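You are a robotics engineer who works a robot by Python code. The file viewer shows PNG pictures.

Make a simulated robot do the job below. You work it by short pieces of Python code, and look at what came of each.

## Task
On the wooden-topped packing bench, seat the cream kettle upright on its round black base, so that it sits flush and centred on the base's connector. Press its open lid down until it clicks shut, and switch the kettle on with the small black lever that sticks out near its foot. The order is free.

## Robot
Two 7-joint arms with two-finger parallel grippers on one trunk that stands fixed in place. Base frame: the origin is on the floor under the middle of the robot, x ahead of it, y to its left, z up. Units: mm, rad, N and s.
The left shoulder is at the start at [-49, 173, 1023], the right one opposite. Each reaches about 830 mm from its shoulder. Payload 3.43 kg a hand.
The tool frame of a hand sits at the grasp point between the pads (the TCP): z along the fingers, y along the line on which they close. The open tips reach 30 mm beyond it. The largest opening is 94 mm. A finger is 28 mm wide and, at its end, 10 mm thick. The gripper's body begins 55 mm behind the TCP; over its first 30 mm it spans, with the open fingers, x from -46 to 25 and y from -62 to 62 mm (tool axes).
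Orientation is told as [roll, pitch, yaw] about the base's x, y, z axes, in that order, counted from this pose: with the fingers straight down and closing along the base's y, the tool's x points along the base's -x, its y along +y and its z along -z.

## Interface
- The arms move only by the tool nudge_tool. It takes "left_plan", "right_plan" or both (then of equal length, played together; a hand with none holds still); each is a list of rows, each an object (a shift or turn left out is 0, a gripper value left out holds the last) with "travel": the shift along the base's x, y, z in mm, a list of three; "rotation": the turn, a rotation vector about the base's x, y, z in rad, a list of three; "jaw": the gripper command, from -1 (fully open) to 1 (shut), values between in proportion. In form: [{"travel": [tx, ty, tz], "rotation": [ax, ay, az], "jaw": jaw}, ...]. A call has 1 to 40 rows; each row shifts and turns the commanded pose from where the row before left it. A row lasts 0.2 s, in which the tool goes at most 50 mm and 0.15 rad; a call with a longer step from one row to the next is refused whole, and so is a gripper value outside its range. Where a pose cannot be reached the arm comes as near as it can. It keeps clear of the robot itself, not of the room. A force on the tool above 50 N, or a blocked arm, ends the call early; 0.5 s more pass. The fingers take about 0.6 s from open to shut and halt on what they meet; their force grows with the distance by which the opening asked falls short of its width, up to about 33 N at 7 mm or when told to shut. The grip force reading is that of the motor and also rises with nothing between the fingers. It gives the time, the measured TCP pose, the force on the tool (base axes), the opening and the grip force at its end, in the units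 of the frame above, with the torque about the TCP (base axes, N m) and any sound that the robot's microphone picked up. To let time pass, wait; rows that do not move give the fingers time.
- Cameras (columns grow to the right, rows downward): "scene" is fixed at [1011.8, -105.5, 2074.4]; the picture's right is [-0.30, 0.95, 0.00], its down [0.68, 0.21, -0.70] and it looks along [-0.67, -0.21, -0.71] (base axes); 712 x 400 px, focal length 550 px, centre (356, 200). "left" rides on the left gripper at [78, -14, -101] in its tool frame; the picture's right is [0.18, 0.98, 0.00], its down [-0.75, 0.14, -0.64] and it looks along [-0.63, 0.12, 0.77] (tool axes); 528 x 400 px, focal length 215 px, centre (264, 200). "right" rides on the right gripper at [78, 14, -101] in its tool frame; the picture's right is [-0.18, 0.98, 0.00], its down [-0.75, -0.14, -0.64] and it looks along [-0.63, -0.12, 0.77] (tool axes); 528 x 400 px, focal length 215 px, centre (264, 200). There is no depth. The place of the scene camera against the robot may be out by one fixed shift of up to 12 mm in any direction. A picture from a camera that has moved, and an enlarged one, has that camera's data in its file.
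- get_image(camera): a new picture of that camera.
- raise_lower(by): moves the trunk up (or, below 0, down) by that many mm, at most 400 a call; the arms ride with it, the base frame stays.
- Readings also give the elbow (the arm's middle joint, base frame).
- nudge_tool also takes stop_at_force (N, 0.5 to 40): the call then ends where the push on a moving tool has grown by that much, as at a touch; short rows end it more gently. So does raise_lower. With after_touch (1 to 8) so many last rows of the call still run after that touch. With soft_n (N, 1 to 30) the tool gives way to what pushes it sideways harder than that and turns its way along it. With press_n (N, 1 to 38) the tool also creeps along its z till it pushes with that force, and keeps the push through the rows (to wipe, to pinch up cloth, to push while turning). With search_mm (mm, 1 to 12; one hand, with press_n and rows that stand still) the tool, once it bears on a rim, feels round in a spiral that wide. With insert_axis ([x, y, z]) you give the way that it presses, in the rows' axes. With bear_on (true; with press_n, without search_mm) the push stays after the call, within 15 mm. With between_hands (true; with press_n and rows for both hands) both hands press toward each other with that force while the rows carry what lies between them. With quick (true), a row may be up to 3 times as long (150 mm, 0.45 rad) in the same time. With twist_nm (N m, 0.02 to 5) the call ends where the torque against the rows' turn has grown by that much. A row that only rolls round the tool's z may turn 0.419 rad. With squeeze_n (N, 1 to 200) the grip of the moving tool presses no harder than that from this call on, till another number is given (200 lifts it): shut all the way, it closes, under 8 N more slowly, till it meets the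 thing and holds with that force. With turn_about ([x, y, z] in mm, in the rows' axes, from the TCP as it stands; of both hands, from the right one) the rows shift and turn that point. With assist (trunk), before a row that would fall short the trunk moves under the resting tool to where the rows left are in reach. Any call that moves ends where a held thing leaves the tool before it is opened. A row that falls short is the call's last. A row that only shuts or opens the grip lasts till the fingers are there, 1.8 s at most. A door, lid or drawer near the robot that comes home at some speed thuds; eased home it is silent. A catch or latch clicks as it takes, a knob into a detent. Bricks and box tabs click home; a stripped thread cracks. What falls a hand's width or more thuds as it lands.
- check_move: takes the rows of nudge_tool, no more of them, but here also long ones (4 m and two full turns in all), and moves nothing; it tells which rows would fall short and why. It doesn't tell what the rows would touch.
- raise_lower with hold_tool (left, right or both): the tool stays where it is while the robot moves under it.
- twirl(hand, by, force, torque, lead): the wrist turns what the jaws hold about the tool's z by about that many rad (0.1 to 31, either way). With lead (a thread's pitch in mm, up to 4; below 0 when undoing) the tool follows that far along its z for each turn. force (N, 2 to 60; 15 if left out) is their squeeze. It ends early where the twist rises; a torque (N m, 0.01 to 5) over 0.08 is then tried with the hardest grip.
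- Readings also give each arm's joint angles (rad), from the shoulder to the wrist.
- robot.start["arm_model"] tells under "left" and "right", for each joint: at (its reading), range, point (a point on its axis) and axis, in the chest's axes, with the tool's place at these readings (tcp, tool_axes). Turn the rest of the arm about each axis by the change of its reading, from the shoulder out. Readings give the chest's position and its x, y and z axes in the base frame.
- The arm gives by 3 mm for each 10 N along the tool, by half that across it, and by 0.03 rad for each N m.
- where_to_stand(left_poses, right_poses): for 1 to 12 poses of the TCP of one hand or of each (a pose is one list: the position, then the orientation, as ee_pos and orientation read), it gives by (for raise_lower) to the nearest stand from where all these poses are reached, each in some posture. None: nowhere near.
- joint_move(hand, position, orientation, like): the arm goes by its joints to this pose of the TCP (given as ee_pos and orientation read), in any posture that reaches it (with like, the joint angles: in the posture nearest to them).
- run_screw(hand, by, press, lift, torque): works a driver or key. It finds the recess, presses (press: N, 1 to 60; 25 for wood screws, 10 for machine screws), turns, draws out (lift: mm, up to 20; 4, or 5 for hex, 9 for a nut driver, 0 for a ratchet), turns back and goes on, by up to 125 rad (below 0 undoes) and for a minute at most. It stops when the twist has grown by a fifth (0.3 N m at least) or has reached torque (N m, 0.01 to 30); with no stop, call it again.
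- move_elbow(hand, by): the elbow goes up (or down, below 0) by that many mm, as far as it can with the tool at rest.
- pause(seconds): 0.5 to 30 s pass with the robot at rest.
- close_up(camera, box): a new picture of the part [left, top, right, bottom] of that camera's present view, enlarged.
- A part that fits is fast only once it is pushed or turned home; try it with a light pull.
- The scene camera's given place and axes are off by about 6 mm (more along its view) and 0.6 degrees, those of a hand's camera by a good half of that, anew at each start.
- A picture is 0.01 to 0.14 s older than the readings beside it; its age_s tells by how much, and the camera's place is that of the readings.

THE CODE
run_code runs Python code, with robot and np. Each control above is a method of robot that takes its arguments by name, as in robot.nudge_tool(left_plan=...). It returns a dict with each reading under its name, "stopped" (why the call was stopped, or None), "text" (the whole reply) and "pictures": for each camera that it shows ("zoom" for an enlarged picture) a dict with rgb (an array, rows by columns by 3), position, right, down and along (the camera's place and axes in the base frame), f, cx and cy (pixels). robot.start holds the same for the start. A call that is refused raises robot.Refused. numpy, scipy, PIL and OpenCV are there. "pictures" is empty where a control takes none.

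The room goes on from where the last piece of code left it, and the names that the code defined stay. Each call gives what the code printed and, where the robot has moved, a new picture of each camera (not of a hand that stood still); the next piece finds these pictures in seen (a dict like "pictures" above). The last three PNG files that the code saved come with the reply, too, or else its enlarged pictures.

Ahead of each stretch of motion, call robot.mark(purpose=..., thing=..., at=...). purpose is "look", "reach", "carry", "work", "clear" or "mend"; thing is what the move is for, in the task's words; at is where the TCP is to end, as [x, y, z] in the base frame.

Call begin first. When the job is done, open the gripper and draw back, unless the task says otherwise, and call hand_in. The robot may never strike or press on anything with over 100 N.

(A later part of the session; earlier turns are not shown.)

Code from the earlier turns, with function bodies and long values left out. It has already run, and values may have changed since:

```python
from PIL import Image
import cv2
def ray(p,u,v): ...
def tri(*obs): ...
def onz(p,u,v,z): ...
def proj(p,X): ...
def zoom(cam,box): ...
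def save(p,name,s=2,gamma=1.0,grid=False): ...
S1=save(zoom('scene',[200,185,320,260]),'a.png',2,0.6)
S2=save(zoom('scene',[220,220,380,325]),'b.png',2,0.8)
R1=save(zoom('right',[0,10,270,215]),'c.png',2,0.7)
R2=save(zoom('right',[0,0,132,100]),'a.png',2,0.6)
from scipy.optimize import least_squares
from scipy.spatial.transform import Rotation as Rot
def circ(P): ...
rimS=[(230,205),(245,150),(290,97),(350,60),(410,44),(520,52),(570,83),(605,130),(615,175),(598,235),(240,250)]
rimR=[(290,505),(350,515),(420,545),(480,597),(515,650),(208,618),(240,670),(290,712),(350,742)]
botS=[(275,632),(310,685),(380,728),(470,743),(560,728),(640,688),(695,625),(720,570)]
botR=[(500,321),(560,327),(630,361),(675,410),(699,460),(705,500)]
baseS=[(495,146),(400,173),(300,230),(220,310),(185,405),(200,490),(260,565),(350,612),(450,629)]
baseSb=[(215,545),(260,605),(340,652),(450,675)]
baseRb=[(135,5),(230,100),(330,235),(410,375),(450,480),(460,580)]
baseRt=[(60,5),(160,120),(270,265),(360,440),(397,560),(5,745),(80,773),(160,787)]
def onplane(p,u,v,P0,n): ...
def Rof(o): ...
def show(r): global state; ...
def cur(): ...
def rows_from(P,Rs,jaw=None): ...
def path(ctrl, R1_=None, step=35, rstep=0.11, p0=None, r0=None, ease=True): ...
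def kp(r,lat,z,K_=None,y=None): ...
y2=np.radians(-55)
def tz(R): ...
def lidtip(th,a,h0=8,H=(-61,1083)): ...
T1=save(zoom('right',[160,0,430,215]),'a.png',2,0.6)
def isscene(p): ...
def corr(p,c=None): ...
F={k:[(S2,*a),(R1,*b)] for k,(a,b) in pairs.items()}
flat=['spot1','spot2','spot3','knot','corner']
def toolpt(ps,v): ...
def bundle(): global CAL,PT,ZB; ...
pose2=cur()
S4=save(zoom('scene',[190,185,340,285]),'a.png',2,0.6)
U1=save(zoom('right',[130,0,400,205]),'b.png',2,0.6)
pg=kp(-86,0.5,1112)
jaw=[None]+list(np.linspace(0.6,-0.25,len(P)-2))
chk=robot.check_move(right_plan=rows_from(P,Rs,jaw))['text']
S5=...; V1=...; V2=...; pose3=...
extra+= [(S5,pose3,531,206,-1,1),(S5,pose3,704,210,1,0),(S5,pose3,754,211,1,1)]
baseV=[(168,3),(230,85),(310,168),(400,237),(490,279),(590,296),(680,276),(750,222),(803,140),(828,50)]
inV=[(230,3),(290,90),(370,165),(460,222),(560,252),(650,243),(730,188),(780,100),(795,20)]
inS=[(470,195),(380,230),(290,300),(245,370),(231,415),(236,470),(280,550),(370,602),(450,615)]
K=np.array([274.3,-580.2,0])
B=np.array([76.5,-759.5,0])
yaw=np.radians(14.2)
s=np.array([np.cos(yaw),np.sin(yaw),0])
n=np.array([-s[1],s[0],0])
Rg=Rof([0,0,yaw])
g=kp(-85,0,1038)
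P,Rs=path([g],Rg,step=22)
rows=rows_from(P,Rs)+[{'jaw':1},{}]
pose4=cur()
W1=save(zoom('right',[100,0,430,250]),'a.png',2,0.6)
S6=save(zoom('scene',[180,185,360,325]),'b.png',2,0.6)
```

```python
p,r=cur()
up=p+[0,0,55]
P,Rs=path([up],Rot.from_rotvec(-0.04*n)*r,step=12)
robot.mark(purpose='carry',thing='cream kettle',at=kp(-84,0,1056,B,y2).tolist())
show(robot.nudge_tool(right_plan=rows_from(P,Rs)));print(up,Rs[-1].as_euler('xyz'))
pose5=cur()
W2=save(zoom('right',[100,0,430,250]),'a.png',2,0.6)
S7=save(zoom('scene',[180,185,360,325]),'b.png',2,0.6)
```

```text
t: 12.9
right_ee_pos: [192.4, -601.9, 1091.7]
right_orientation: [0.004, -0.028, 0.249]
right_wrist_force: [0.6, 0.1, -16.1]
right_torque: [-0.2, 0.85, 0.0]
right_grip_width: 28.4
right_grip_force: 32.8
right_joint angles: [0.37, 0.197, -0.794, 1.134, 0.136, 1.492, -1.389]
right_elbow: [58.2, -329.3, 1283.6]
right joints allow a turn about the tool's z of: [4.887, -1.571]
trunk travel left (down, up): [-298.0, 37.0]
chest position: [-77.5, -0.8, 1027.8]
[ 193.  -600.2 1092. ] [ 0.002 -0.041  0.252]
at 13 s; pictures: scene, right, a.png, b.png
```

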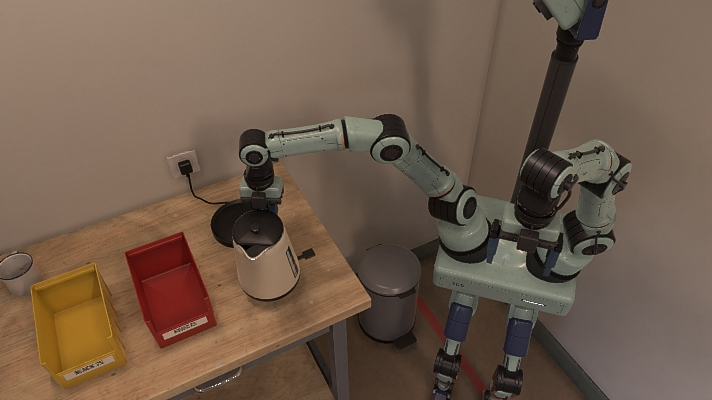

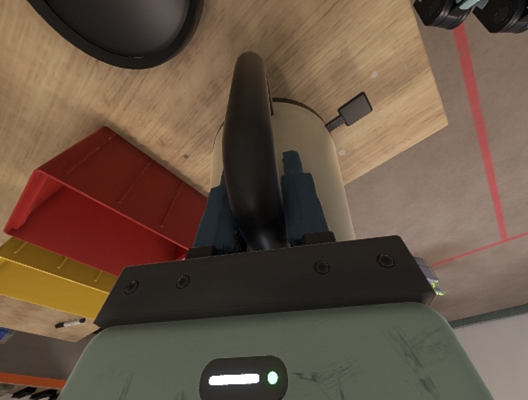

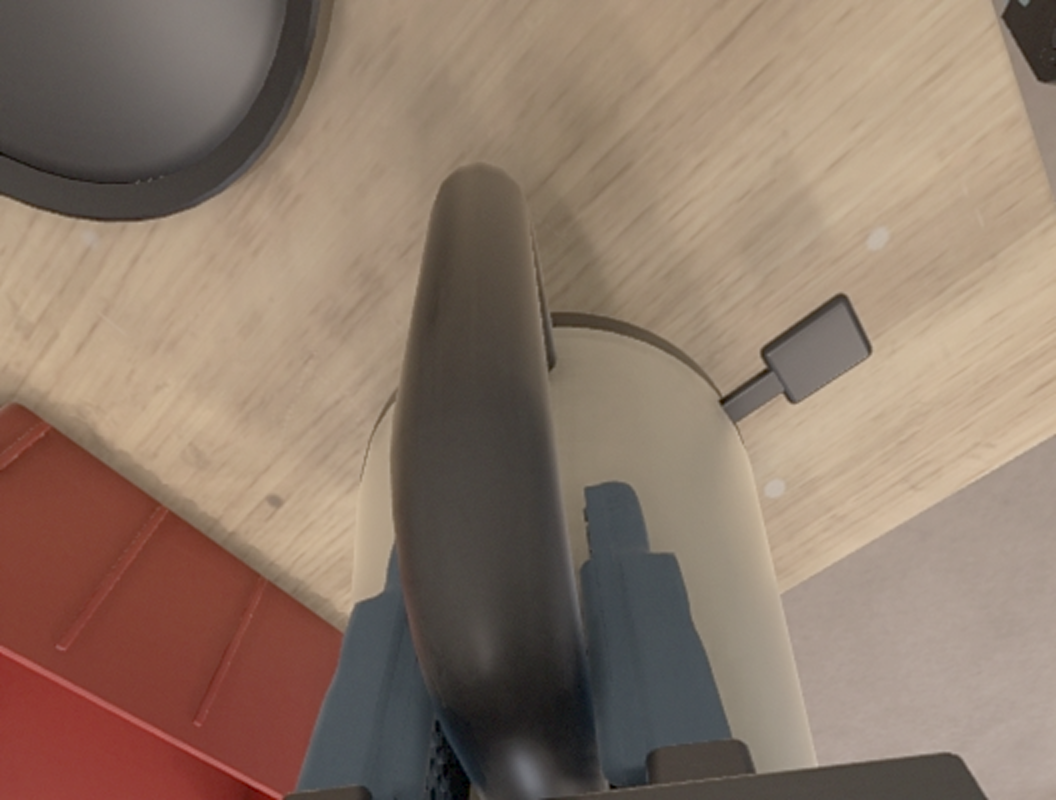

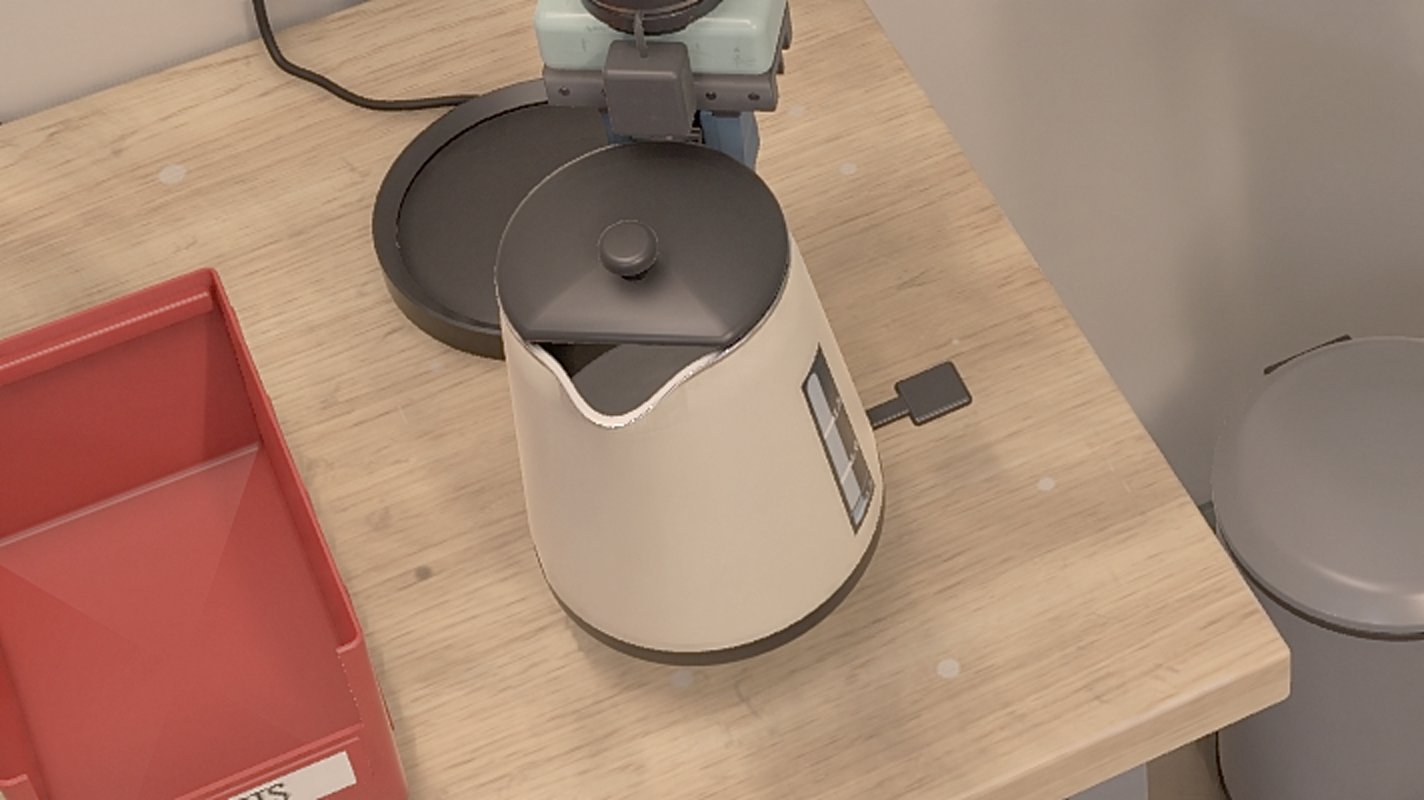

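```python
K0=np.array([K[0],K[1],ZB]);RK0=Rot.from_euler('z',yaw)
def tok(X): return RK0.inv().apply(np.array(X)-K0)
MOD={k:tok(PT[k]) for k in['levA','levB','levC','levD','spout','winTL','winTR','winBL']}
MOD['knob']=tok(onz(corr(S6),652,319,1100));MOD['lidL']=tok(onz(corr(S6),551,411,1078));MOD['lidR']=tok(onz(corr(S6),746,416,1078))
for k in MOD: print(k,MOD[k].round(1))
def fitk(obs,x0):
    def res(x):
        R=Rot.from_euler('xyz',x[3:]);o=[]
        for p,k,u,v in obs:
            q=corr(p);X=x[:3]+R.apply(MOD[k]);o.append((proj(q,X)[0]-[u,v])*((X-q['position'])@q['along'])/q['f'])
        return np.concatenate(o)
    r=least_squares(res,x0,x_scale='jac');print(r.x[:3].round(1),np.degrees(r.x[3:]).round(2),'max res',np.abs(r.fun).max().round(2));return r.x
o0=[(S6,'levA',959,464),(S6,'levB',979,503),(S6,'levC',924,526),(S6,'levD',902,486),(S6,'spout',634,491),(S6,'winTL',816,465),(S6,'winTR',834,426),(S6,'winBL',864,628),(S6,'knob',652,319),(S6,'lidL',551,411),(S6,'lidR',746,416),
(W1,'levA',835,354),(W1,'levB',867,410),(W1,'levC',793,461),(W1,'levD',758,410)]
o1=[(S7,'levA',951,361),(S7,'levB',972,401),(S7,'levC',917,425),(S7,'levD',894,384),(S7,'spout',612,428),(S7,'winTL',801,386),(S7,'winTR',820,344),(S7,'winBL',856,536),(S7,'knob',628,248),(S7,'lidL',526,342),(S7,'lidR',727,347),
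(W2,'levA',844,292),(W2,'levB',874,352),(W2,'levC',795,404),(W2,'levD',761,352)]
xa=fitk(o0,np.r_[K0,0,0,yaw]);xb=fitk(o1,xa)
def inhand(x,ps): return ps[1].inv().apply(x[:3]-ps[0]),ps[1].inv()*Rot.from_euler('xyz',x[3:])
for x,ps in((xa,pose4),(xb,pose5)):
    a,b=inhand(x,ps);print(a,b.as_euler('xyz',degrees=True))
```

```text
levA [-72.4 102.2  22.7]
levB [-51.7 113.9  22.4]
levC [-37.9  89.8  22.2]
levD [-59.1  77.4  22.3]
spout [ 80.2   2.1 198. ]
winTL [ 24.5  61.2 145.9]
winTR [  3.4  65.9 146.4]
winBL [29.7 71.  36.5]
knob [ 10.8  -0.2 224. ]
lidL [ 42.5 -39.1 202. ]
lidR [ 42.   40.7 202. ]
[ 274.  -580.7  876.8] [ 0.01  0.11 14.58] max res 1.21
[ 255.9 -586.   926.4] [ 0.38  5.79 14.4 ] max res 1.18
[  83.146   -1.63  -160.32 ] [-0.101  0.164  0.136]
[  60.766   -0.938 -167.084] [0.157 7.397 0.108]
at 13 s; pictures: none, as the robot has not moved
```

```python
y2=np.radians(-45)
# remove the fit's bias, as seen with the kettle standing on the bench
bias_p=Rot.from_euler('xyz',xa[3:]).inv().apply(K0-xa[:3])
def tcp_for(Pk,Rk,a,b):
    Rt=Rk*b.inv();return Pk-Rt.apply(a),Rt
a,b=inhand(xb,pose5)
Pk,Rk=path([[150,-690,940],[B[0],B[1],935],[B[0],B[1],912]],Rof([0,0,y2]),step=26,rstep=0.095,p0=xb[:3],r0=Rot.from_euler('xyz',xb[3:]))
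T=[tcp_for(pk,rk,a,b) for pk,rk in zip(Pk,Rk)];P=[t[0] for t in T];Rs=[t[1] for t in T]
print(np.c_[Pk,P].round(0))
chk=robot.check_move(right_plan=rows_from(P,Rs))['text'];print(chk)
if 'every row' in chk:
    robot.mark(purpose='carry',thing='cream kettle',at=(P[-1]-[0,0,18]).tolist())
    show(robot.nudge_tool(right_plan=rows_from(P,Rs)));print(P[-1],Rs[-1].as_euler('xyz'))
    pose6=cur()
    W3=save(zoom('right',[100,0,430,250]),'a.png',2,0.6)
    S8=save(zoom('scene',[140,130,340,260]),'b.png',2,0.6)
    S9=save(zoom('scene',[185,185,305,255]),'c.png',2,0.6)
```

```text
[[ 256. -586.  926.  192. -602. 1092.]
 [ 249. -593.  927.  184. -606. 1092.]
 [ 240. -602.  928.  174. -611. 1093.]
 [ 229. -612.  930.  161. -617. 1094.]
 [ 216. -625.  931.  148. -624. 1095.]
 [ 203. -638.  932.  133. -632. 1095.]
 [ 188. -653.  933.  117. -640. 1096.]
 [ 172. -668.  934.  102. -649. 1096.]
 [ 156. -683.  934.   87. -657. 1095.]
 [ 141. -698.  934.   72. -666. 1095.]
 [ 126. -712.  933.   59. -674. 1093.]
 [ 112. -726.  931.   47. -682. 1091.]
 [  99. -738.  929.   37. -689. 1088.]
 [  89. -748.  925.   28. -695. 1084.]
 [  80. -756.  920.   22. -700. 1078.]
 [  76. -760.  912.   20. -701. 1070.]]
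every row is in reach
t: 17.2
right_ee_pos: [20.9, -698.5, 1070.6]
right_orientation: [-0.006, -0.132, -0.785]
right_wrist_force: [-0.3, -0.9, -15.2]
right_torque: [0.71, 0.77, 0.0]
right_grip_width: 28.4
right_grip_force: 32.9
right_joint angles: [0.805, 0.353, -1.098, 1.105, 0.63, 1.461, -1.0]
right_elbow: [48.1, -383.6, 1252.1]
right joints allow a turn about the tool's z of: [4.189, -2.094]
trunk travel left (down, up): [-298.0, 37.0]
chest position: [-78.9, -0.7, 1026.5]
[  19.732 -700.629 1069.867] [-0.003 -0.129 -0.787]
at 17 s; pictures: scene, right, a.png, b.png, c.png
```

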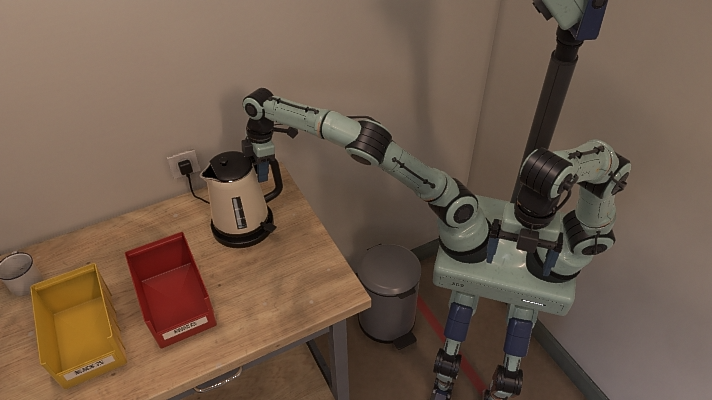

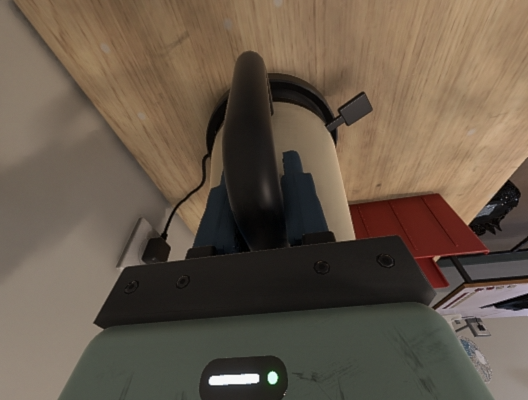

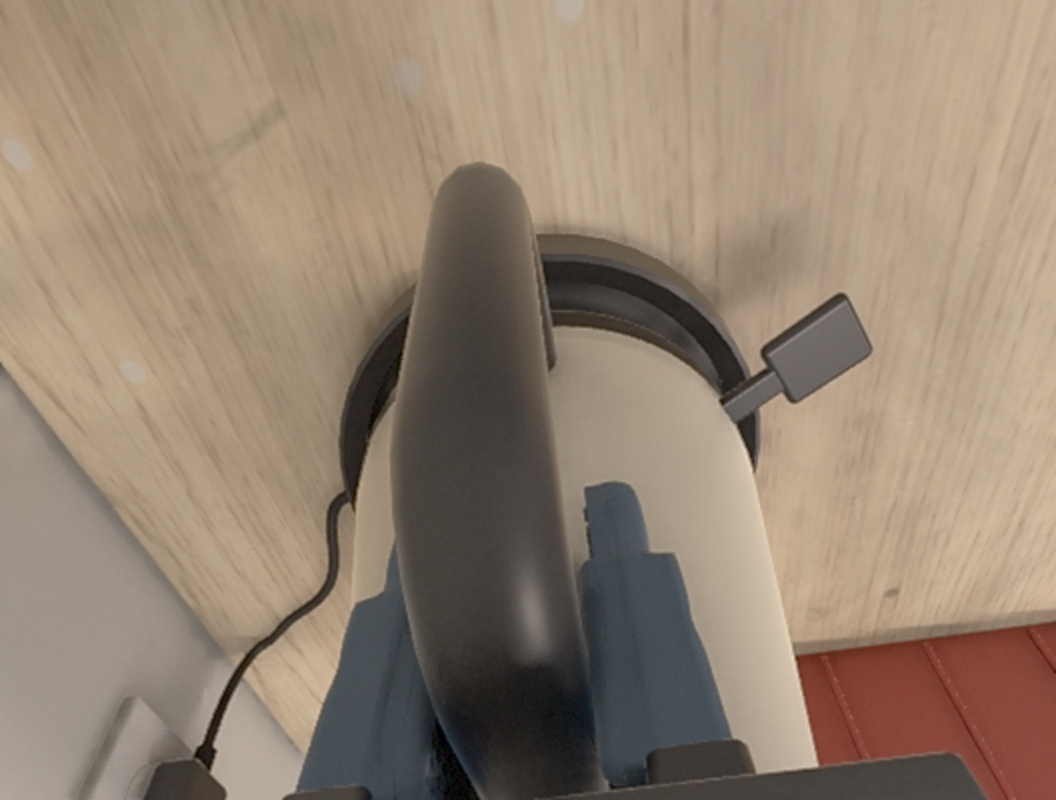

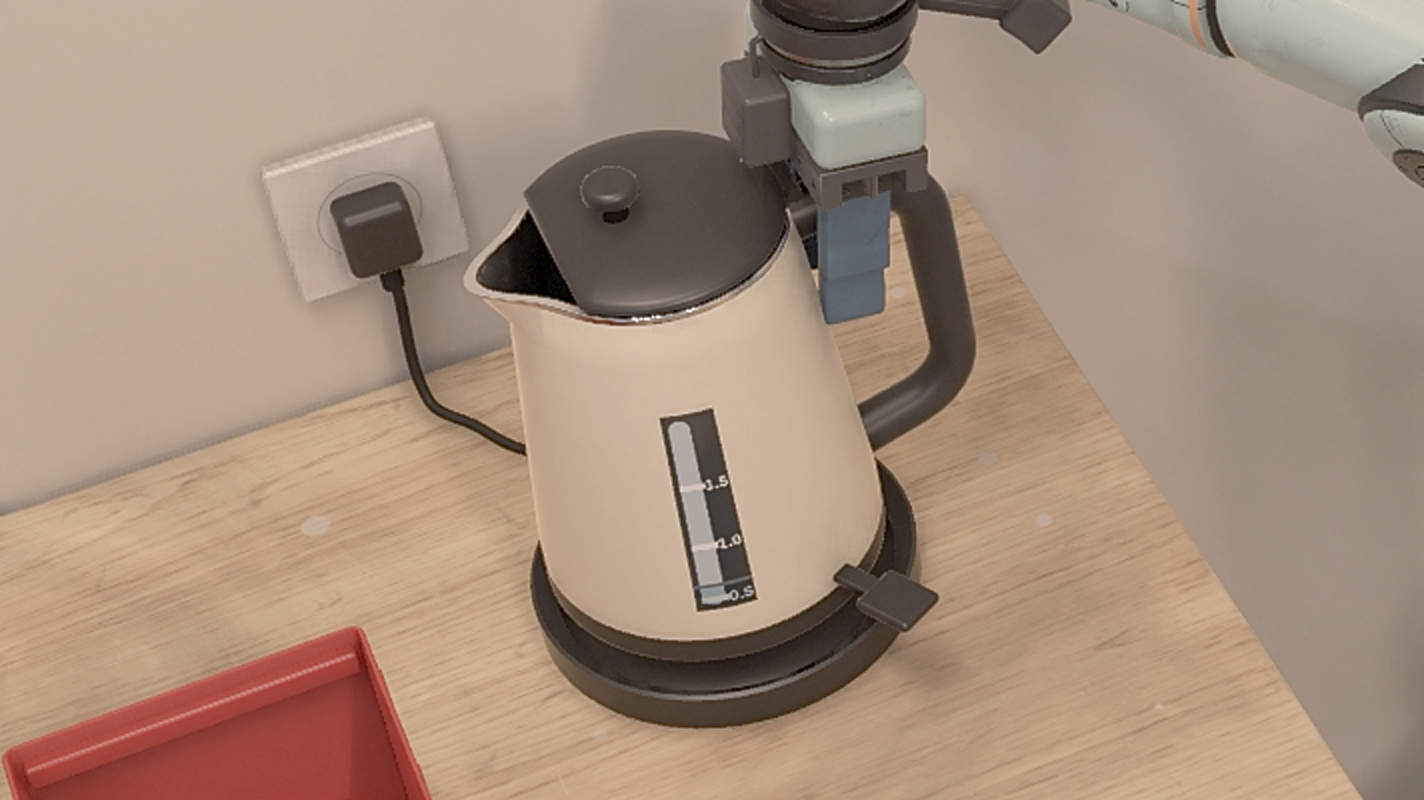

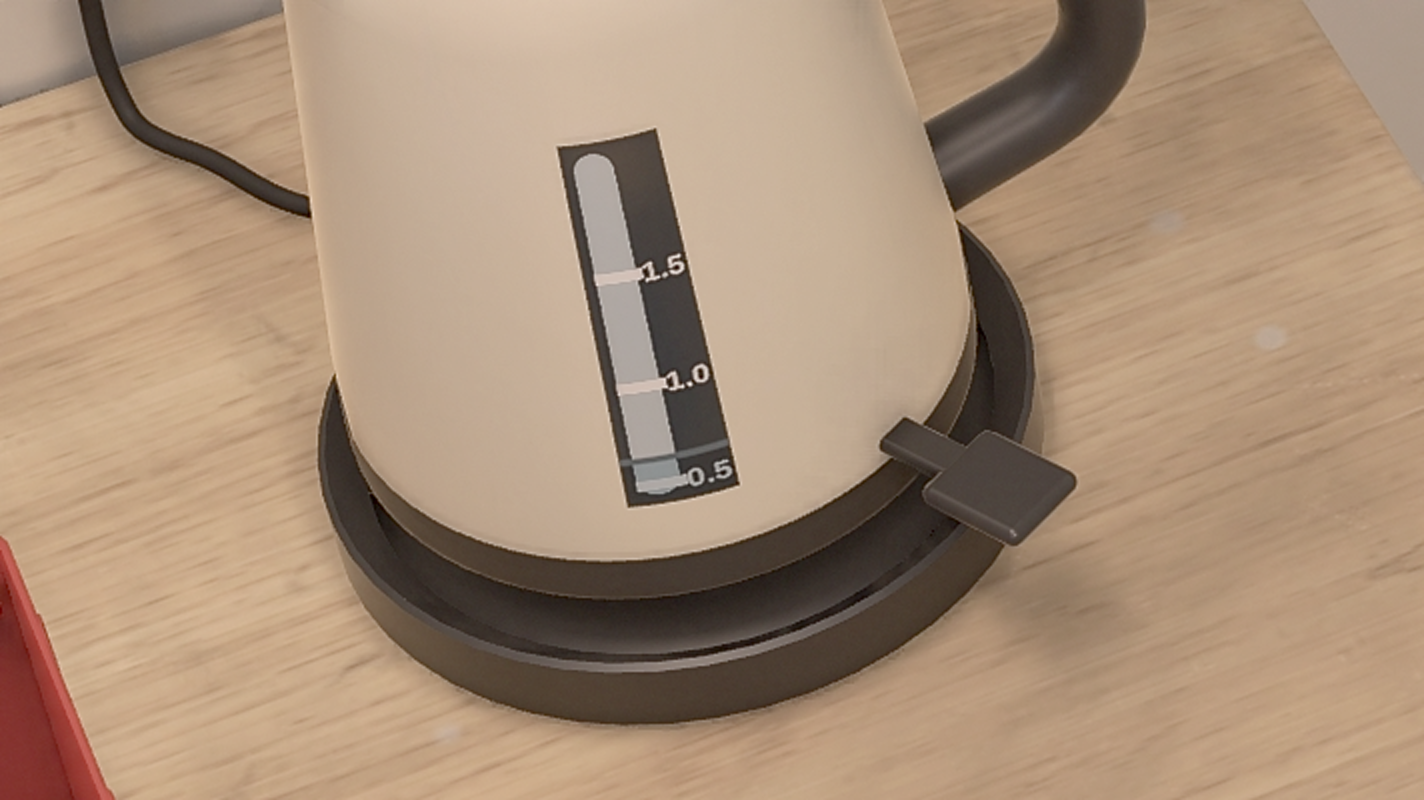

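```python
def circ3(obs,x0):
    def res(x):
        o=[]
        for p,qs in obs:
            q=corr(p)
            for u,v in qs:
                O,d=ray(q,u,v);X=O+d*(x[2]-O[2])/d[2];o.append(np.linalg.norm(X[:2]-x[:2])-x[3])
        return o
    r=least_squares(res,x0);return r.x.round(1),np.abs(r.fun).max().round(2)
footS=[(365,482),(410,535),(480,575),(560,595),(620,600),(700,592),(780,568),(850,530),(910,483),(965,400),(977,335)]
footW=[(556,311),(600,315),(650,333),(690,361),(720,394),(392,398),(372,437)]
ringS=[(333,380),(318,440),(327,510),(370,580),(440,635),(530,665),(620,674),(720,664),(820,633),(900,588),(1030,400),(1030,340),(1005,275),(965,226)]
ringW=[(545,253),(600,257),(660,278),(710,318),(745,372),(760,440),(408,308),(365,357),(341,420),(343,475)]
print('foot',circ3([(S9,footS),(W3,footW)],[76,-760,912,79]))
print('ring',circ3([(S9,ringS),(W3,ringW)],[76,-760,899,90]))
print('base bottom',circ3([(S9,[(360,600),(420,665),(520,710),(640,725),(760,708),(870,664),(960,595),(1042,420)]),(W3,[(545,234),(600,238),(660,262),(700,292),(412,285)])],[76,-760,876,90]))
o2=[(S9,'levA',1079,476),(S9,'levB',1016,542),(S9,'levC',921,491),(S9,'levD',987,428),(S8,'spout',464,280),(S9,'winTL',557,147),(S9,'winTR',656,128),(S9,'winBL',628,507),(S8,'knob',609,189),(S8,'lidL',524,194),(S8,'lidR',580,308),
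(W3,'levA',844,291),(W3,'levB',874,351),(W3,'levC',795,403),(W3,'levD',761,351)]
xc=fitk(o2,np.r_[76,-760,912,0,0,y2])
print('by hand',pose6[0]+pose6[1].apply(a),(pose6[1]*b).as_euler('xyz',degrees=True))
```

```text
foot (array([  78.4, -759.7,  913.4,   78.8]), np.float64(0.67))
ring (array([  77. , -759.5,  897.6,   90.7]), np.float64(1.08))
base bottom (array([  76.6, -759.7,  879. ,   91.4]), np.float64(1.38))
[  78.6 -757.8  910.8] [  0.1   -0.46 -45.21] max res 2.93
by hand [  77.695 -757.994  912.976] [ -0.198  -0.166 -44.914]
at 17 s; pictures: none, as the robot has not moved
```

```python
rows=[{'travel':[-0.7,-0.4,-5]},{'travel':[-0.6,-0.3,-5]},{'travel':[0,0,-4]}]+[{'travel':[0,0,-2]}]*10
show(robot.nudge_tool(right_plan=rows,stop_at_force=17))
pose7=cur()
print('by hand',pose7[0]+pose7[1].apply(a),(pose7[1]*b).as_euler('xyz',degrees=True))
W4=save(zoom('right',[180,40,390,200]),'a.png',2,0.6)
S10=save(zoom('scene',[185,185,305,255]),'c.png',2,0.6)
```

```text
t: 19.8
right_ee_pos: [16.9, -699.6, 1052.6]
right_orientation: [-0.007, -0.14, -0.785]
right_wrist_force: [-0.9, -0.7, -9.9]
right_torque: [0.58, 0.68, -0.02]
right_grip_width: 28.4
right_grip_force: 32.8
right_joint angles: [0.791, 0.349, -1.091, 1.171, 0.63, 1.395, -1.021]
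right_elbow: [44.8, -377.4, 1251.5]
right joints allow a turn about the tool's z of: [4.189, -2.094]
trunk travel left (down, up): [-297.0, 38.0]
chest position: [-79.4, -0.2, 1026.4]
stopped in row 10 (right hand): the force on the tool changed by as much as was asked; the commanded pose now lies on the row's line, as far along as the tool got
by hand [  74.467 -760.101  895.641] [ -0.255  -0.624 -44.921]
at 20 s; pictures: scene, right, a.png, c.png
```

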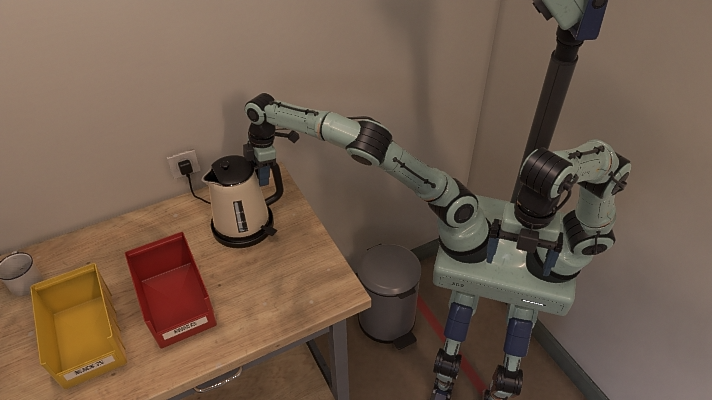

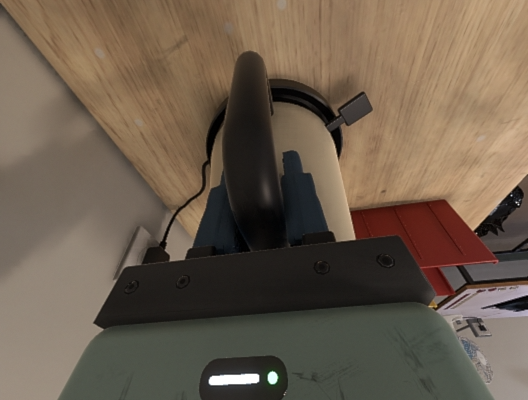

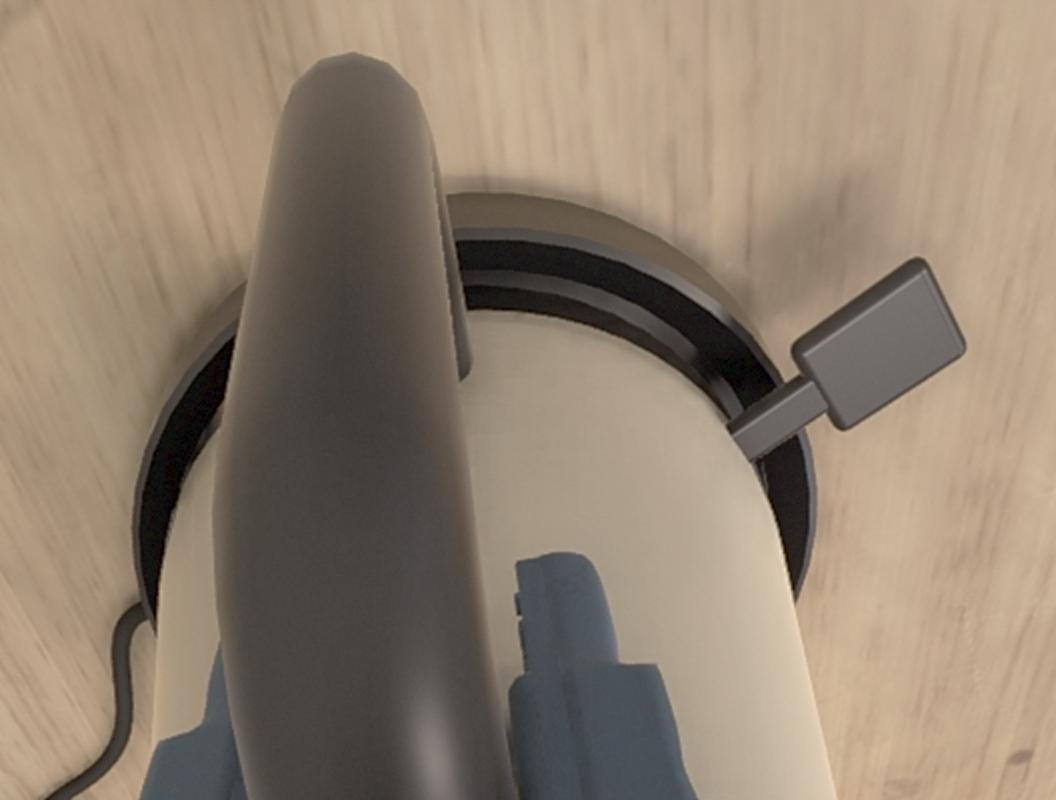

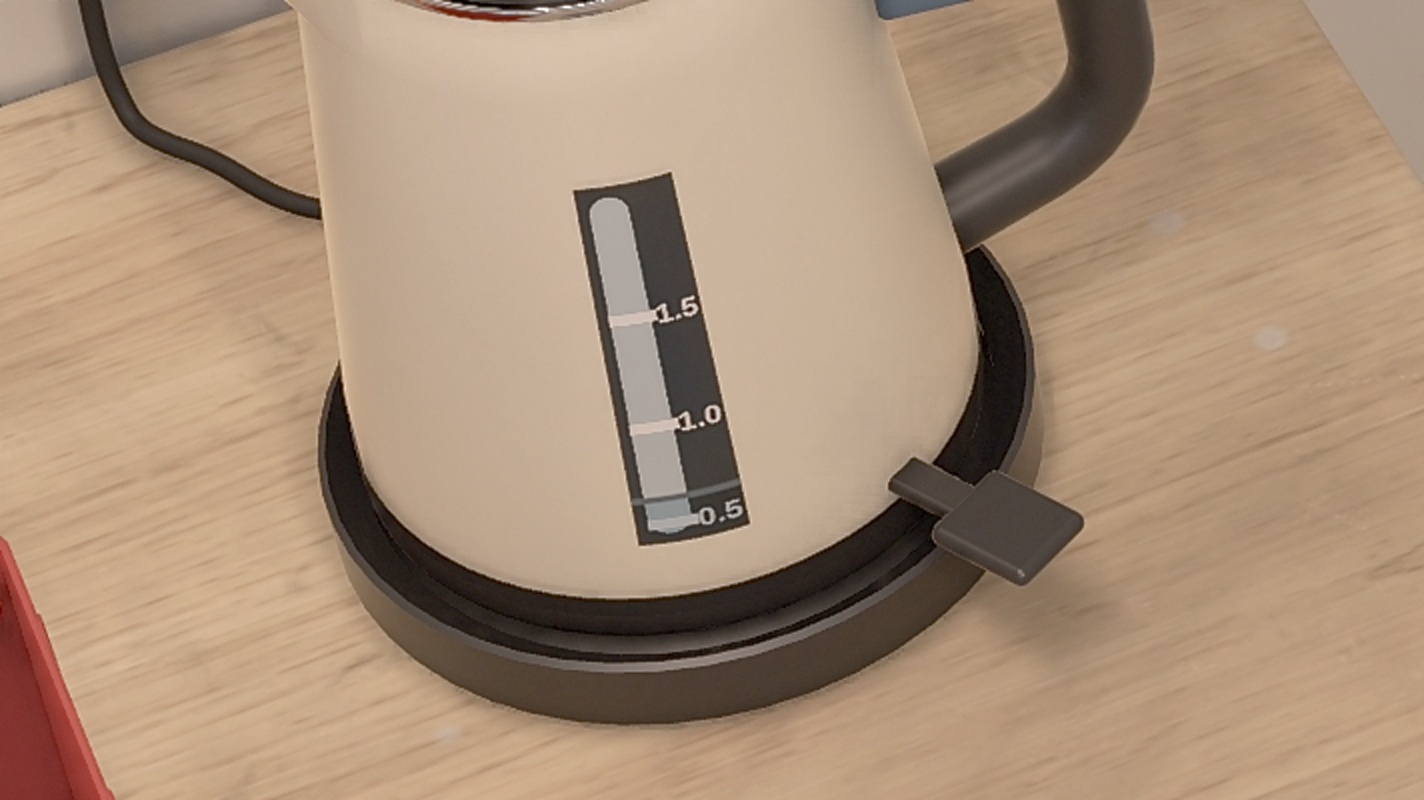

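```python
print('foot',circ3([(S10,[(420,572),(490,612),(570,632),(640,635),(710,628),(790,604),(860,566),(912,525)]),(W4,[(470,286),(530,288),(600,308),(660,340),(700,375),(730,412)])],[76,-760,895,79]))
print('band now',circ3([(S10,[(380,493),(430,545),(500,580),(570,596),(640,599),(720,590),(800,563),(860,528),(945,450),(975,380)]),(W4,[(470,309),(530,313),(600,330),(660,359),(715,404),(190,470),(170,520)])],[76,-760,905,79]))
print('band before',circ3([(S9,[(370,455),(420,507),(490,542),(560,558),(630,561),(710,552),(790,526),(850,492),(935,410),(966,345)]),(W3,[(556,325),(600,329),(650,346),(690,371),(718,400)])],[76,-760,925,79]))
print('inner lip',circ3([(V2,inV),(S9,[(400,545),(450,600),(530,638),(620,654),(720,645),(810,614),(880,570),(992,370)]),(W4,[(465,269),(530,270),(600,288),(660,320),(695,348)]),(W3,[(552,279),(600,283),(650,303),(690,337)])],[76,-760,893,80]))
S11=save(zoom('scene',[205,205,285,250]),'a.png',2,0.4)
W5=save(zoom('right',[255,70,355,170]),'b.png',2,0.4)
W6=save(zoom('right',[170,85,270,175]),'c.png',2,0.4)
```

```text
foot (array([  75.8, -761.3,  897.4,   79.7]), np.float64(0.33))
band now (array([  75.3, -760.2,  909.5,   78.7]), np.float64(0.58))
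band before (array([  76.7, -759.2,  924.8,   78.1]), np.float64(0.57))
inner lip (array([  76.2, -759.4,  893.6,   80.5]), np.float64(1.77))
at 20 s; pictures: a.png, b.png, c.png
```

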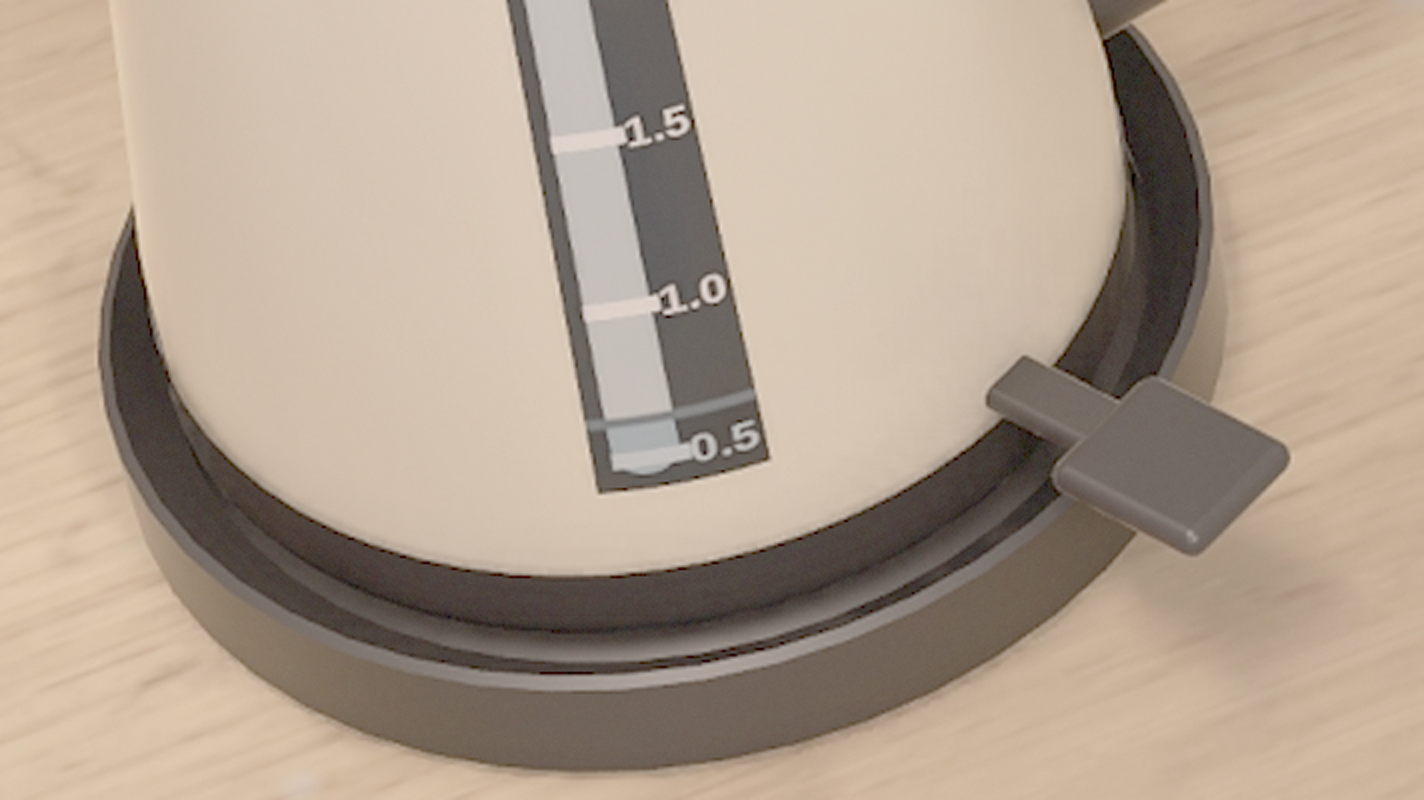

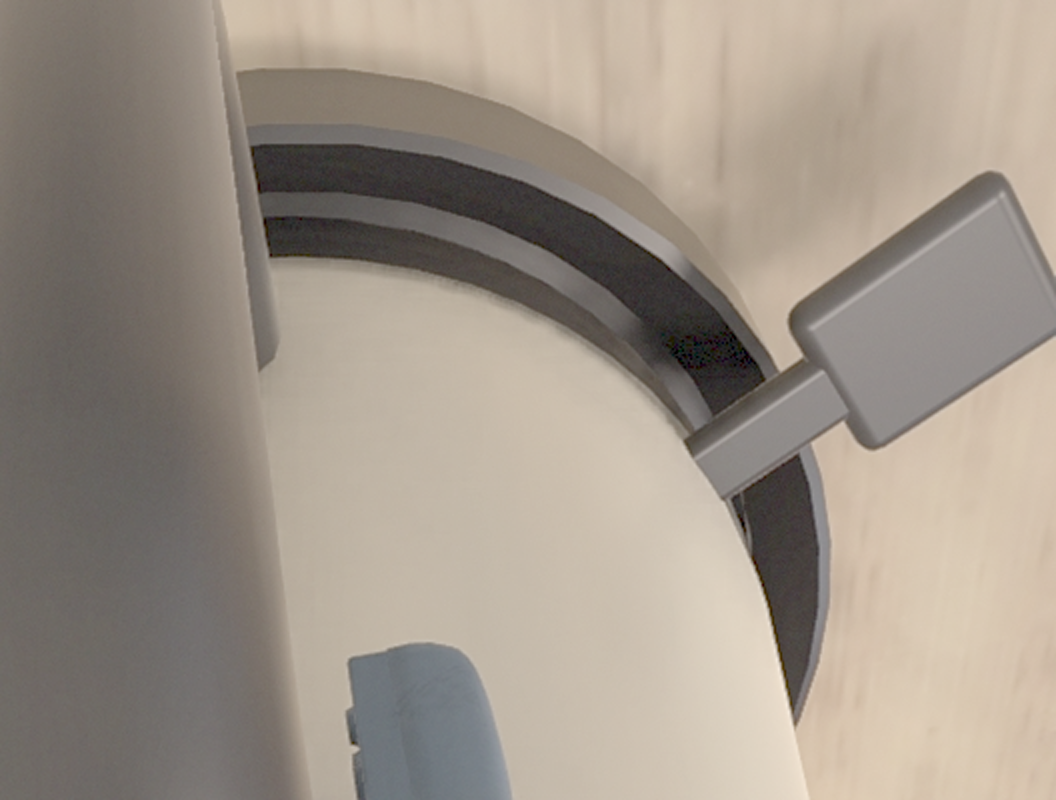

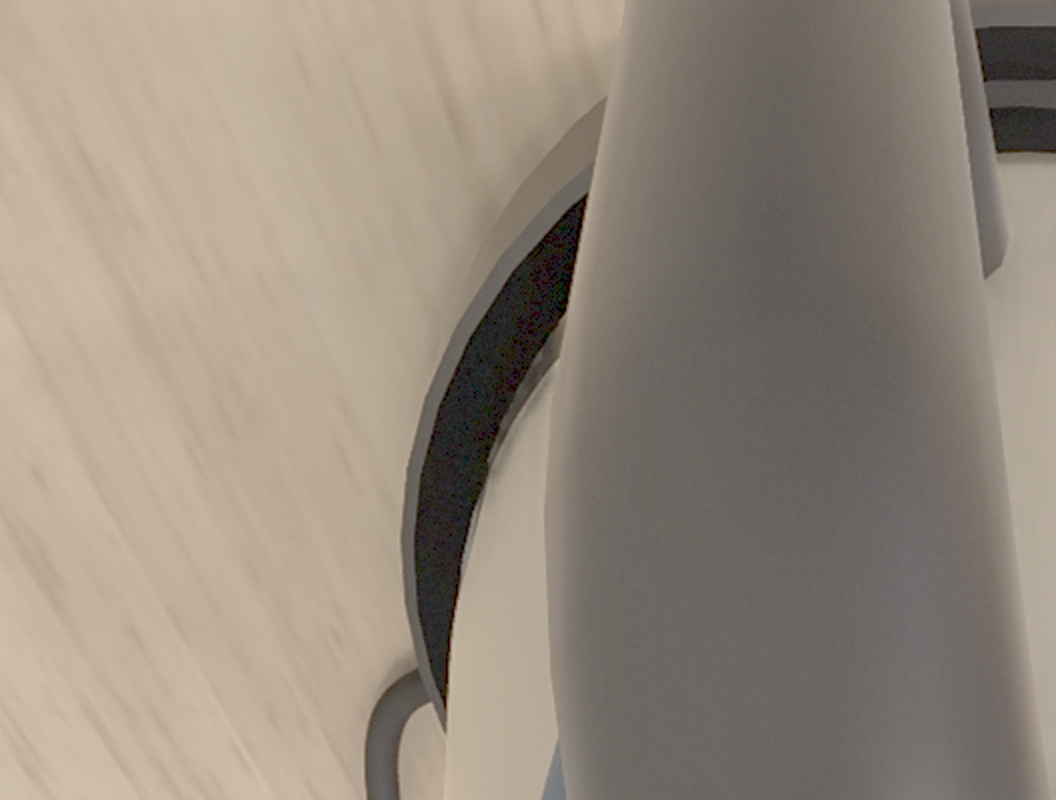

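```python
r_=robot.pause(seconds=1.0);show(r_)
o3=[(S10,'levA',1086,517),(S10,'levB',1024,582),(S10,'levC',930,532),(S10,'levD',996,468),(S10,'winTL',573,191),(S10,'winTR',671,172),(S10,'winBL',639,546),
(W4,'levA',921,255),(W4,'levB',970,351),(W4,'levC',843,433),(W4,'levD',789,350)]
o2b=[o for o in o2 if o[0] is not S8]
def fitt(obs,R):
    def res(x):
        o=[]
        for p,k,u,v in obs:
            q=corr(p);X=x[:3]+R.apply(MOD[k]);o.append((proj(q,X)[0]-[u,v])*((X-q['position'])@q['along'])/q['f'])
        return np.concatenate(o)
    return least_squares(res,[76,-760,900]).x
print(fitt(o2b,pose6[1]*b),fitt(o3,pose7[1]*b))
def overlay(p,circs,name):
    im=p['rgb'].copy();q=corr(p);t=np.linspace(0,2*np.pi,180)
    for (x,y,z,r),col in circs:
        for u,v in proj(q,np.c_[x+r*np.cos(t),y+r*np.sin(t),np.full_like(t,z)]):
            if abs(u)<5000 and abs(v)<5000: cv2.circle(im,(int(round(u)),int(round(v))),2,col,-1)
    Image.fromarray(im).save(name)
# ring and lip from the scene camera alone, near and far sides, made concentric
ringAll=[(S9,ringS),(S1,baseS)]
lipS=[(S1,[(470,194),(380,229),(290,299),(245,368),(231,415)]),(S9,[(450,600),(530,638),(620,654),(720,645),(810,614),(880,570),(992,370)])]
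for z in (897.6,): print('ring',circ([onz(corr(p),*q,z) for p,qs in ringAll for q in qs]))
for z in (889,891,893,895): print('lip',z,circ([onz(corr(p),*q,z) for p,qs in lipS for q in qs]))
overlay(S1,[((77,-759.5,897.6,90.7),(255,0,0)),((77,-759.5,891,80.5),(0,255,0)),((77,-759.5,878,90.7),(0,0,255))],'a.png')
```

```text
t: 20.8
right_ee_pos: [18.1, -697.5, 1051.9]
right_orientation: [-0.007, -0.138, -0.785]
right_wrist_force: [-1.0, 0.6, -12.0]
right_mean force: [-0.95, -0.47, -11.41]
right_torque: [0.67, 0.74, 0.02]
right_grip_width: 28.4
right_grip_force: 32.7
right_joint angles: [0.787, 0.349, -1.091, 1.171, 0.627, 1.396, -1.019]
right_elbow: [45.2, -381.0, 1254.3]
trunk travel left (down, up): [-297.0, 38.0]
chest position: [-79.2, -0.4, 1026.5]
[  78.787 -757.803  911.119] [  76.985 -759.561  894.228]
ring (array([  77. , -759.8,   90.4]), np.float64(0.6))
lip 889 (array([  74.4, -761.4,   79.2]), np.float64(0.9))
lip 891 (array([  76. , -760.3,   79.1]), np.float64(0.9))
lip 893 (array([  77.5, -759.2,   79. ]), np.float64(0.9))
lip 895 (array([  79.1, -758.1,   78.8]), np.float64(0.9))
at 21 s; pictures: scene, a.png
```

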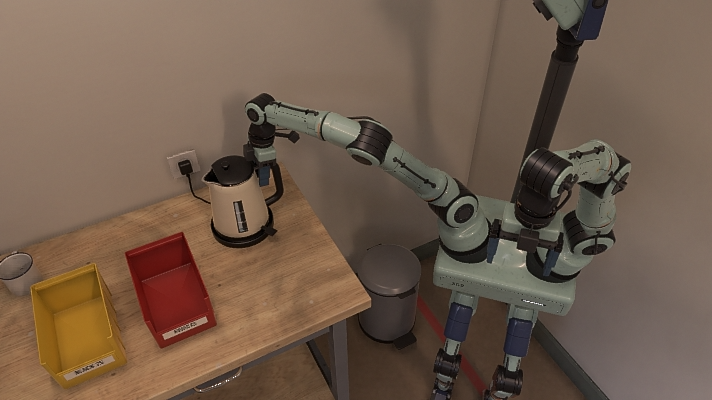

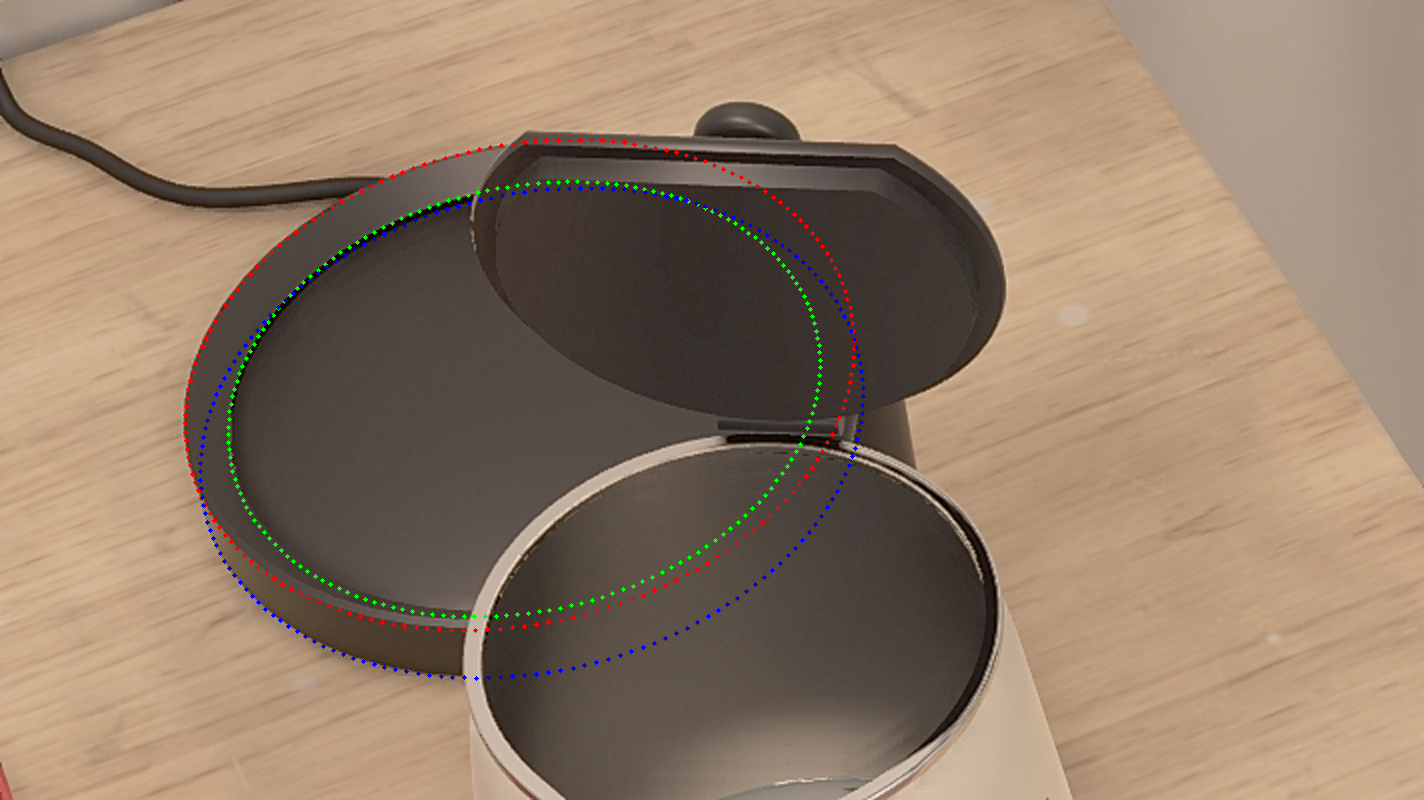

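```python
n2=np.array([-np.sin(y2),np.cos(y2),0]);s2=np.array([np.cos(y2),np.sin(y2),0])
rows=[{'travel':[0.3,-0.6,-1.4],'rotation':(n2*0.006).tolist()}]*3+[{},{}]
show(robot.nudge_tool(right_plan=rows))
pose8=cur()
print('by hand',pose8[0]+pose8[1].apply(a),(pose8[1]*b).as_euler('xyz',degrees=True))
S12=save(zoom('scene',[205,205,285,250]),'a.png',2,0.4)
W7=save(zoom('right',[180,40,390,200]),'b.png',2,0.5)
```

```text
t: 21.8
right_ee_pos: [19.9, -699.5, 1053.8]
right_orientation: [-0.006, -0.13, -0.787]
right_wrist_force: [0.3, -0.7, -2.3]
right_mean force: [-0.01, -1.4, -2.49]
right_torque: [0.62, 0.47, -0.03]
right_grip_width: 28.4
right_grip_force: 32.7
right_joint angles: [0.806, 0.367, -1.084, 1.145, 0.634, 1.417, -1.014]
right_elbow: [48.3, -382.1, 1249.1]
right joints allow a turn about the tool's z of: [4.189, -2.094]
trunk travel left (down, up): [-297.0, 38.0]
chest position: [-78.1, 1.0, 1027.3]
by hand [  76.353 -758.884  896.012] [ -0.197  -0.051 -45.029]
at 22 s; pictures: scene, a.png, b.png
```

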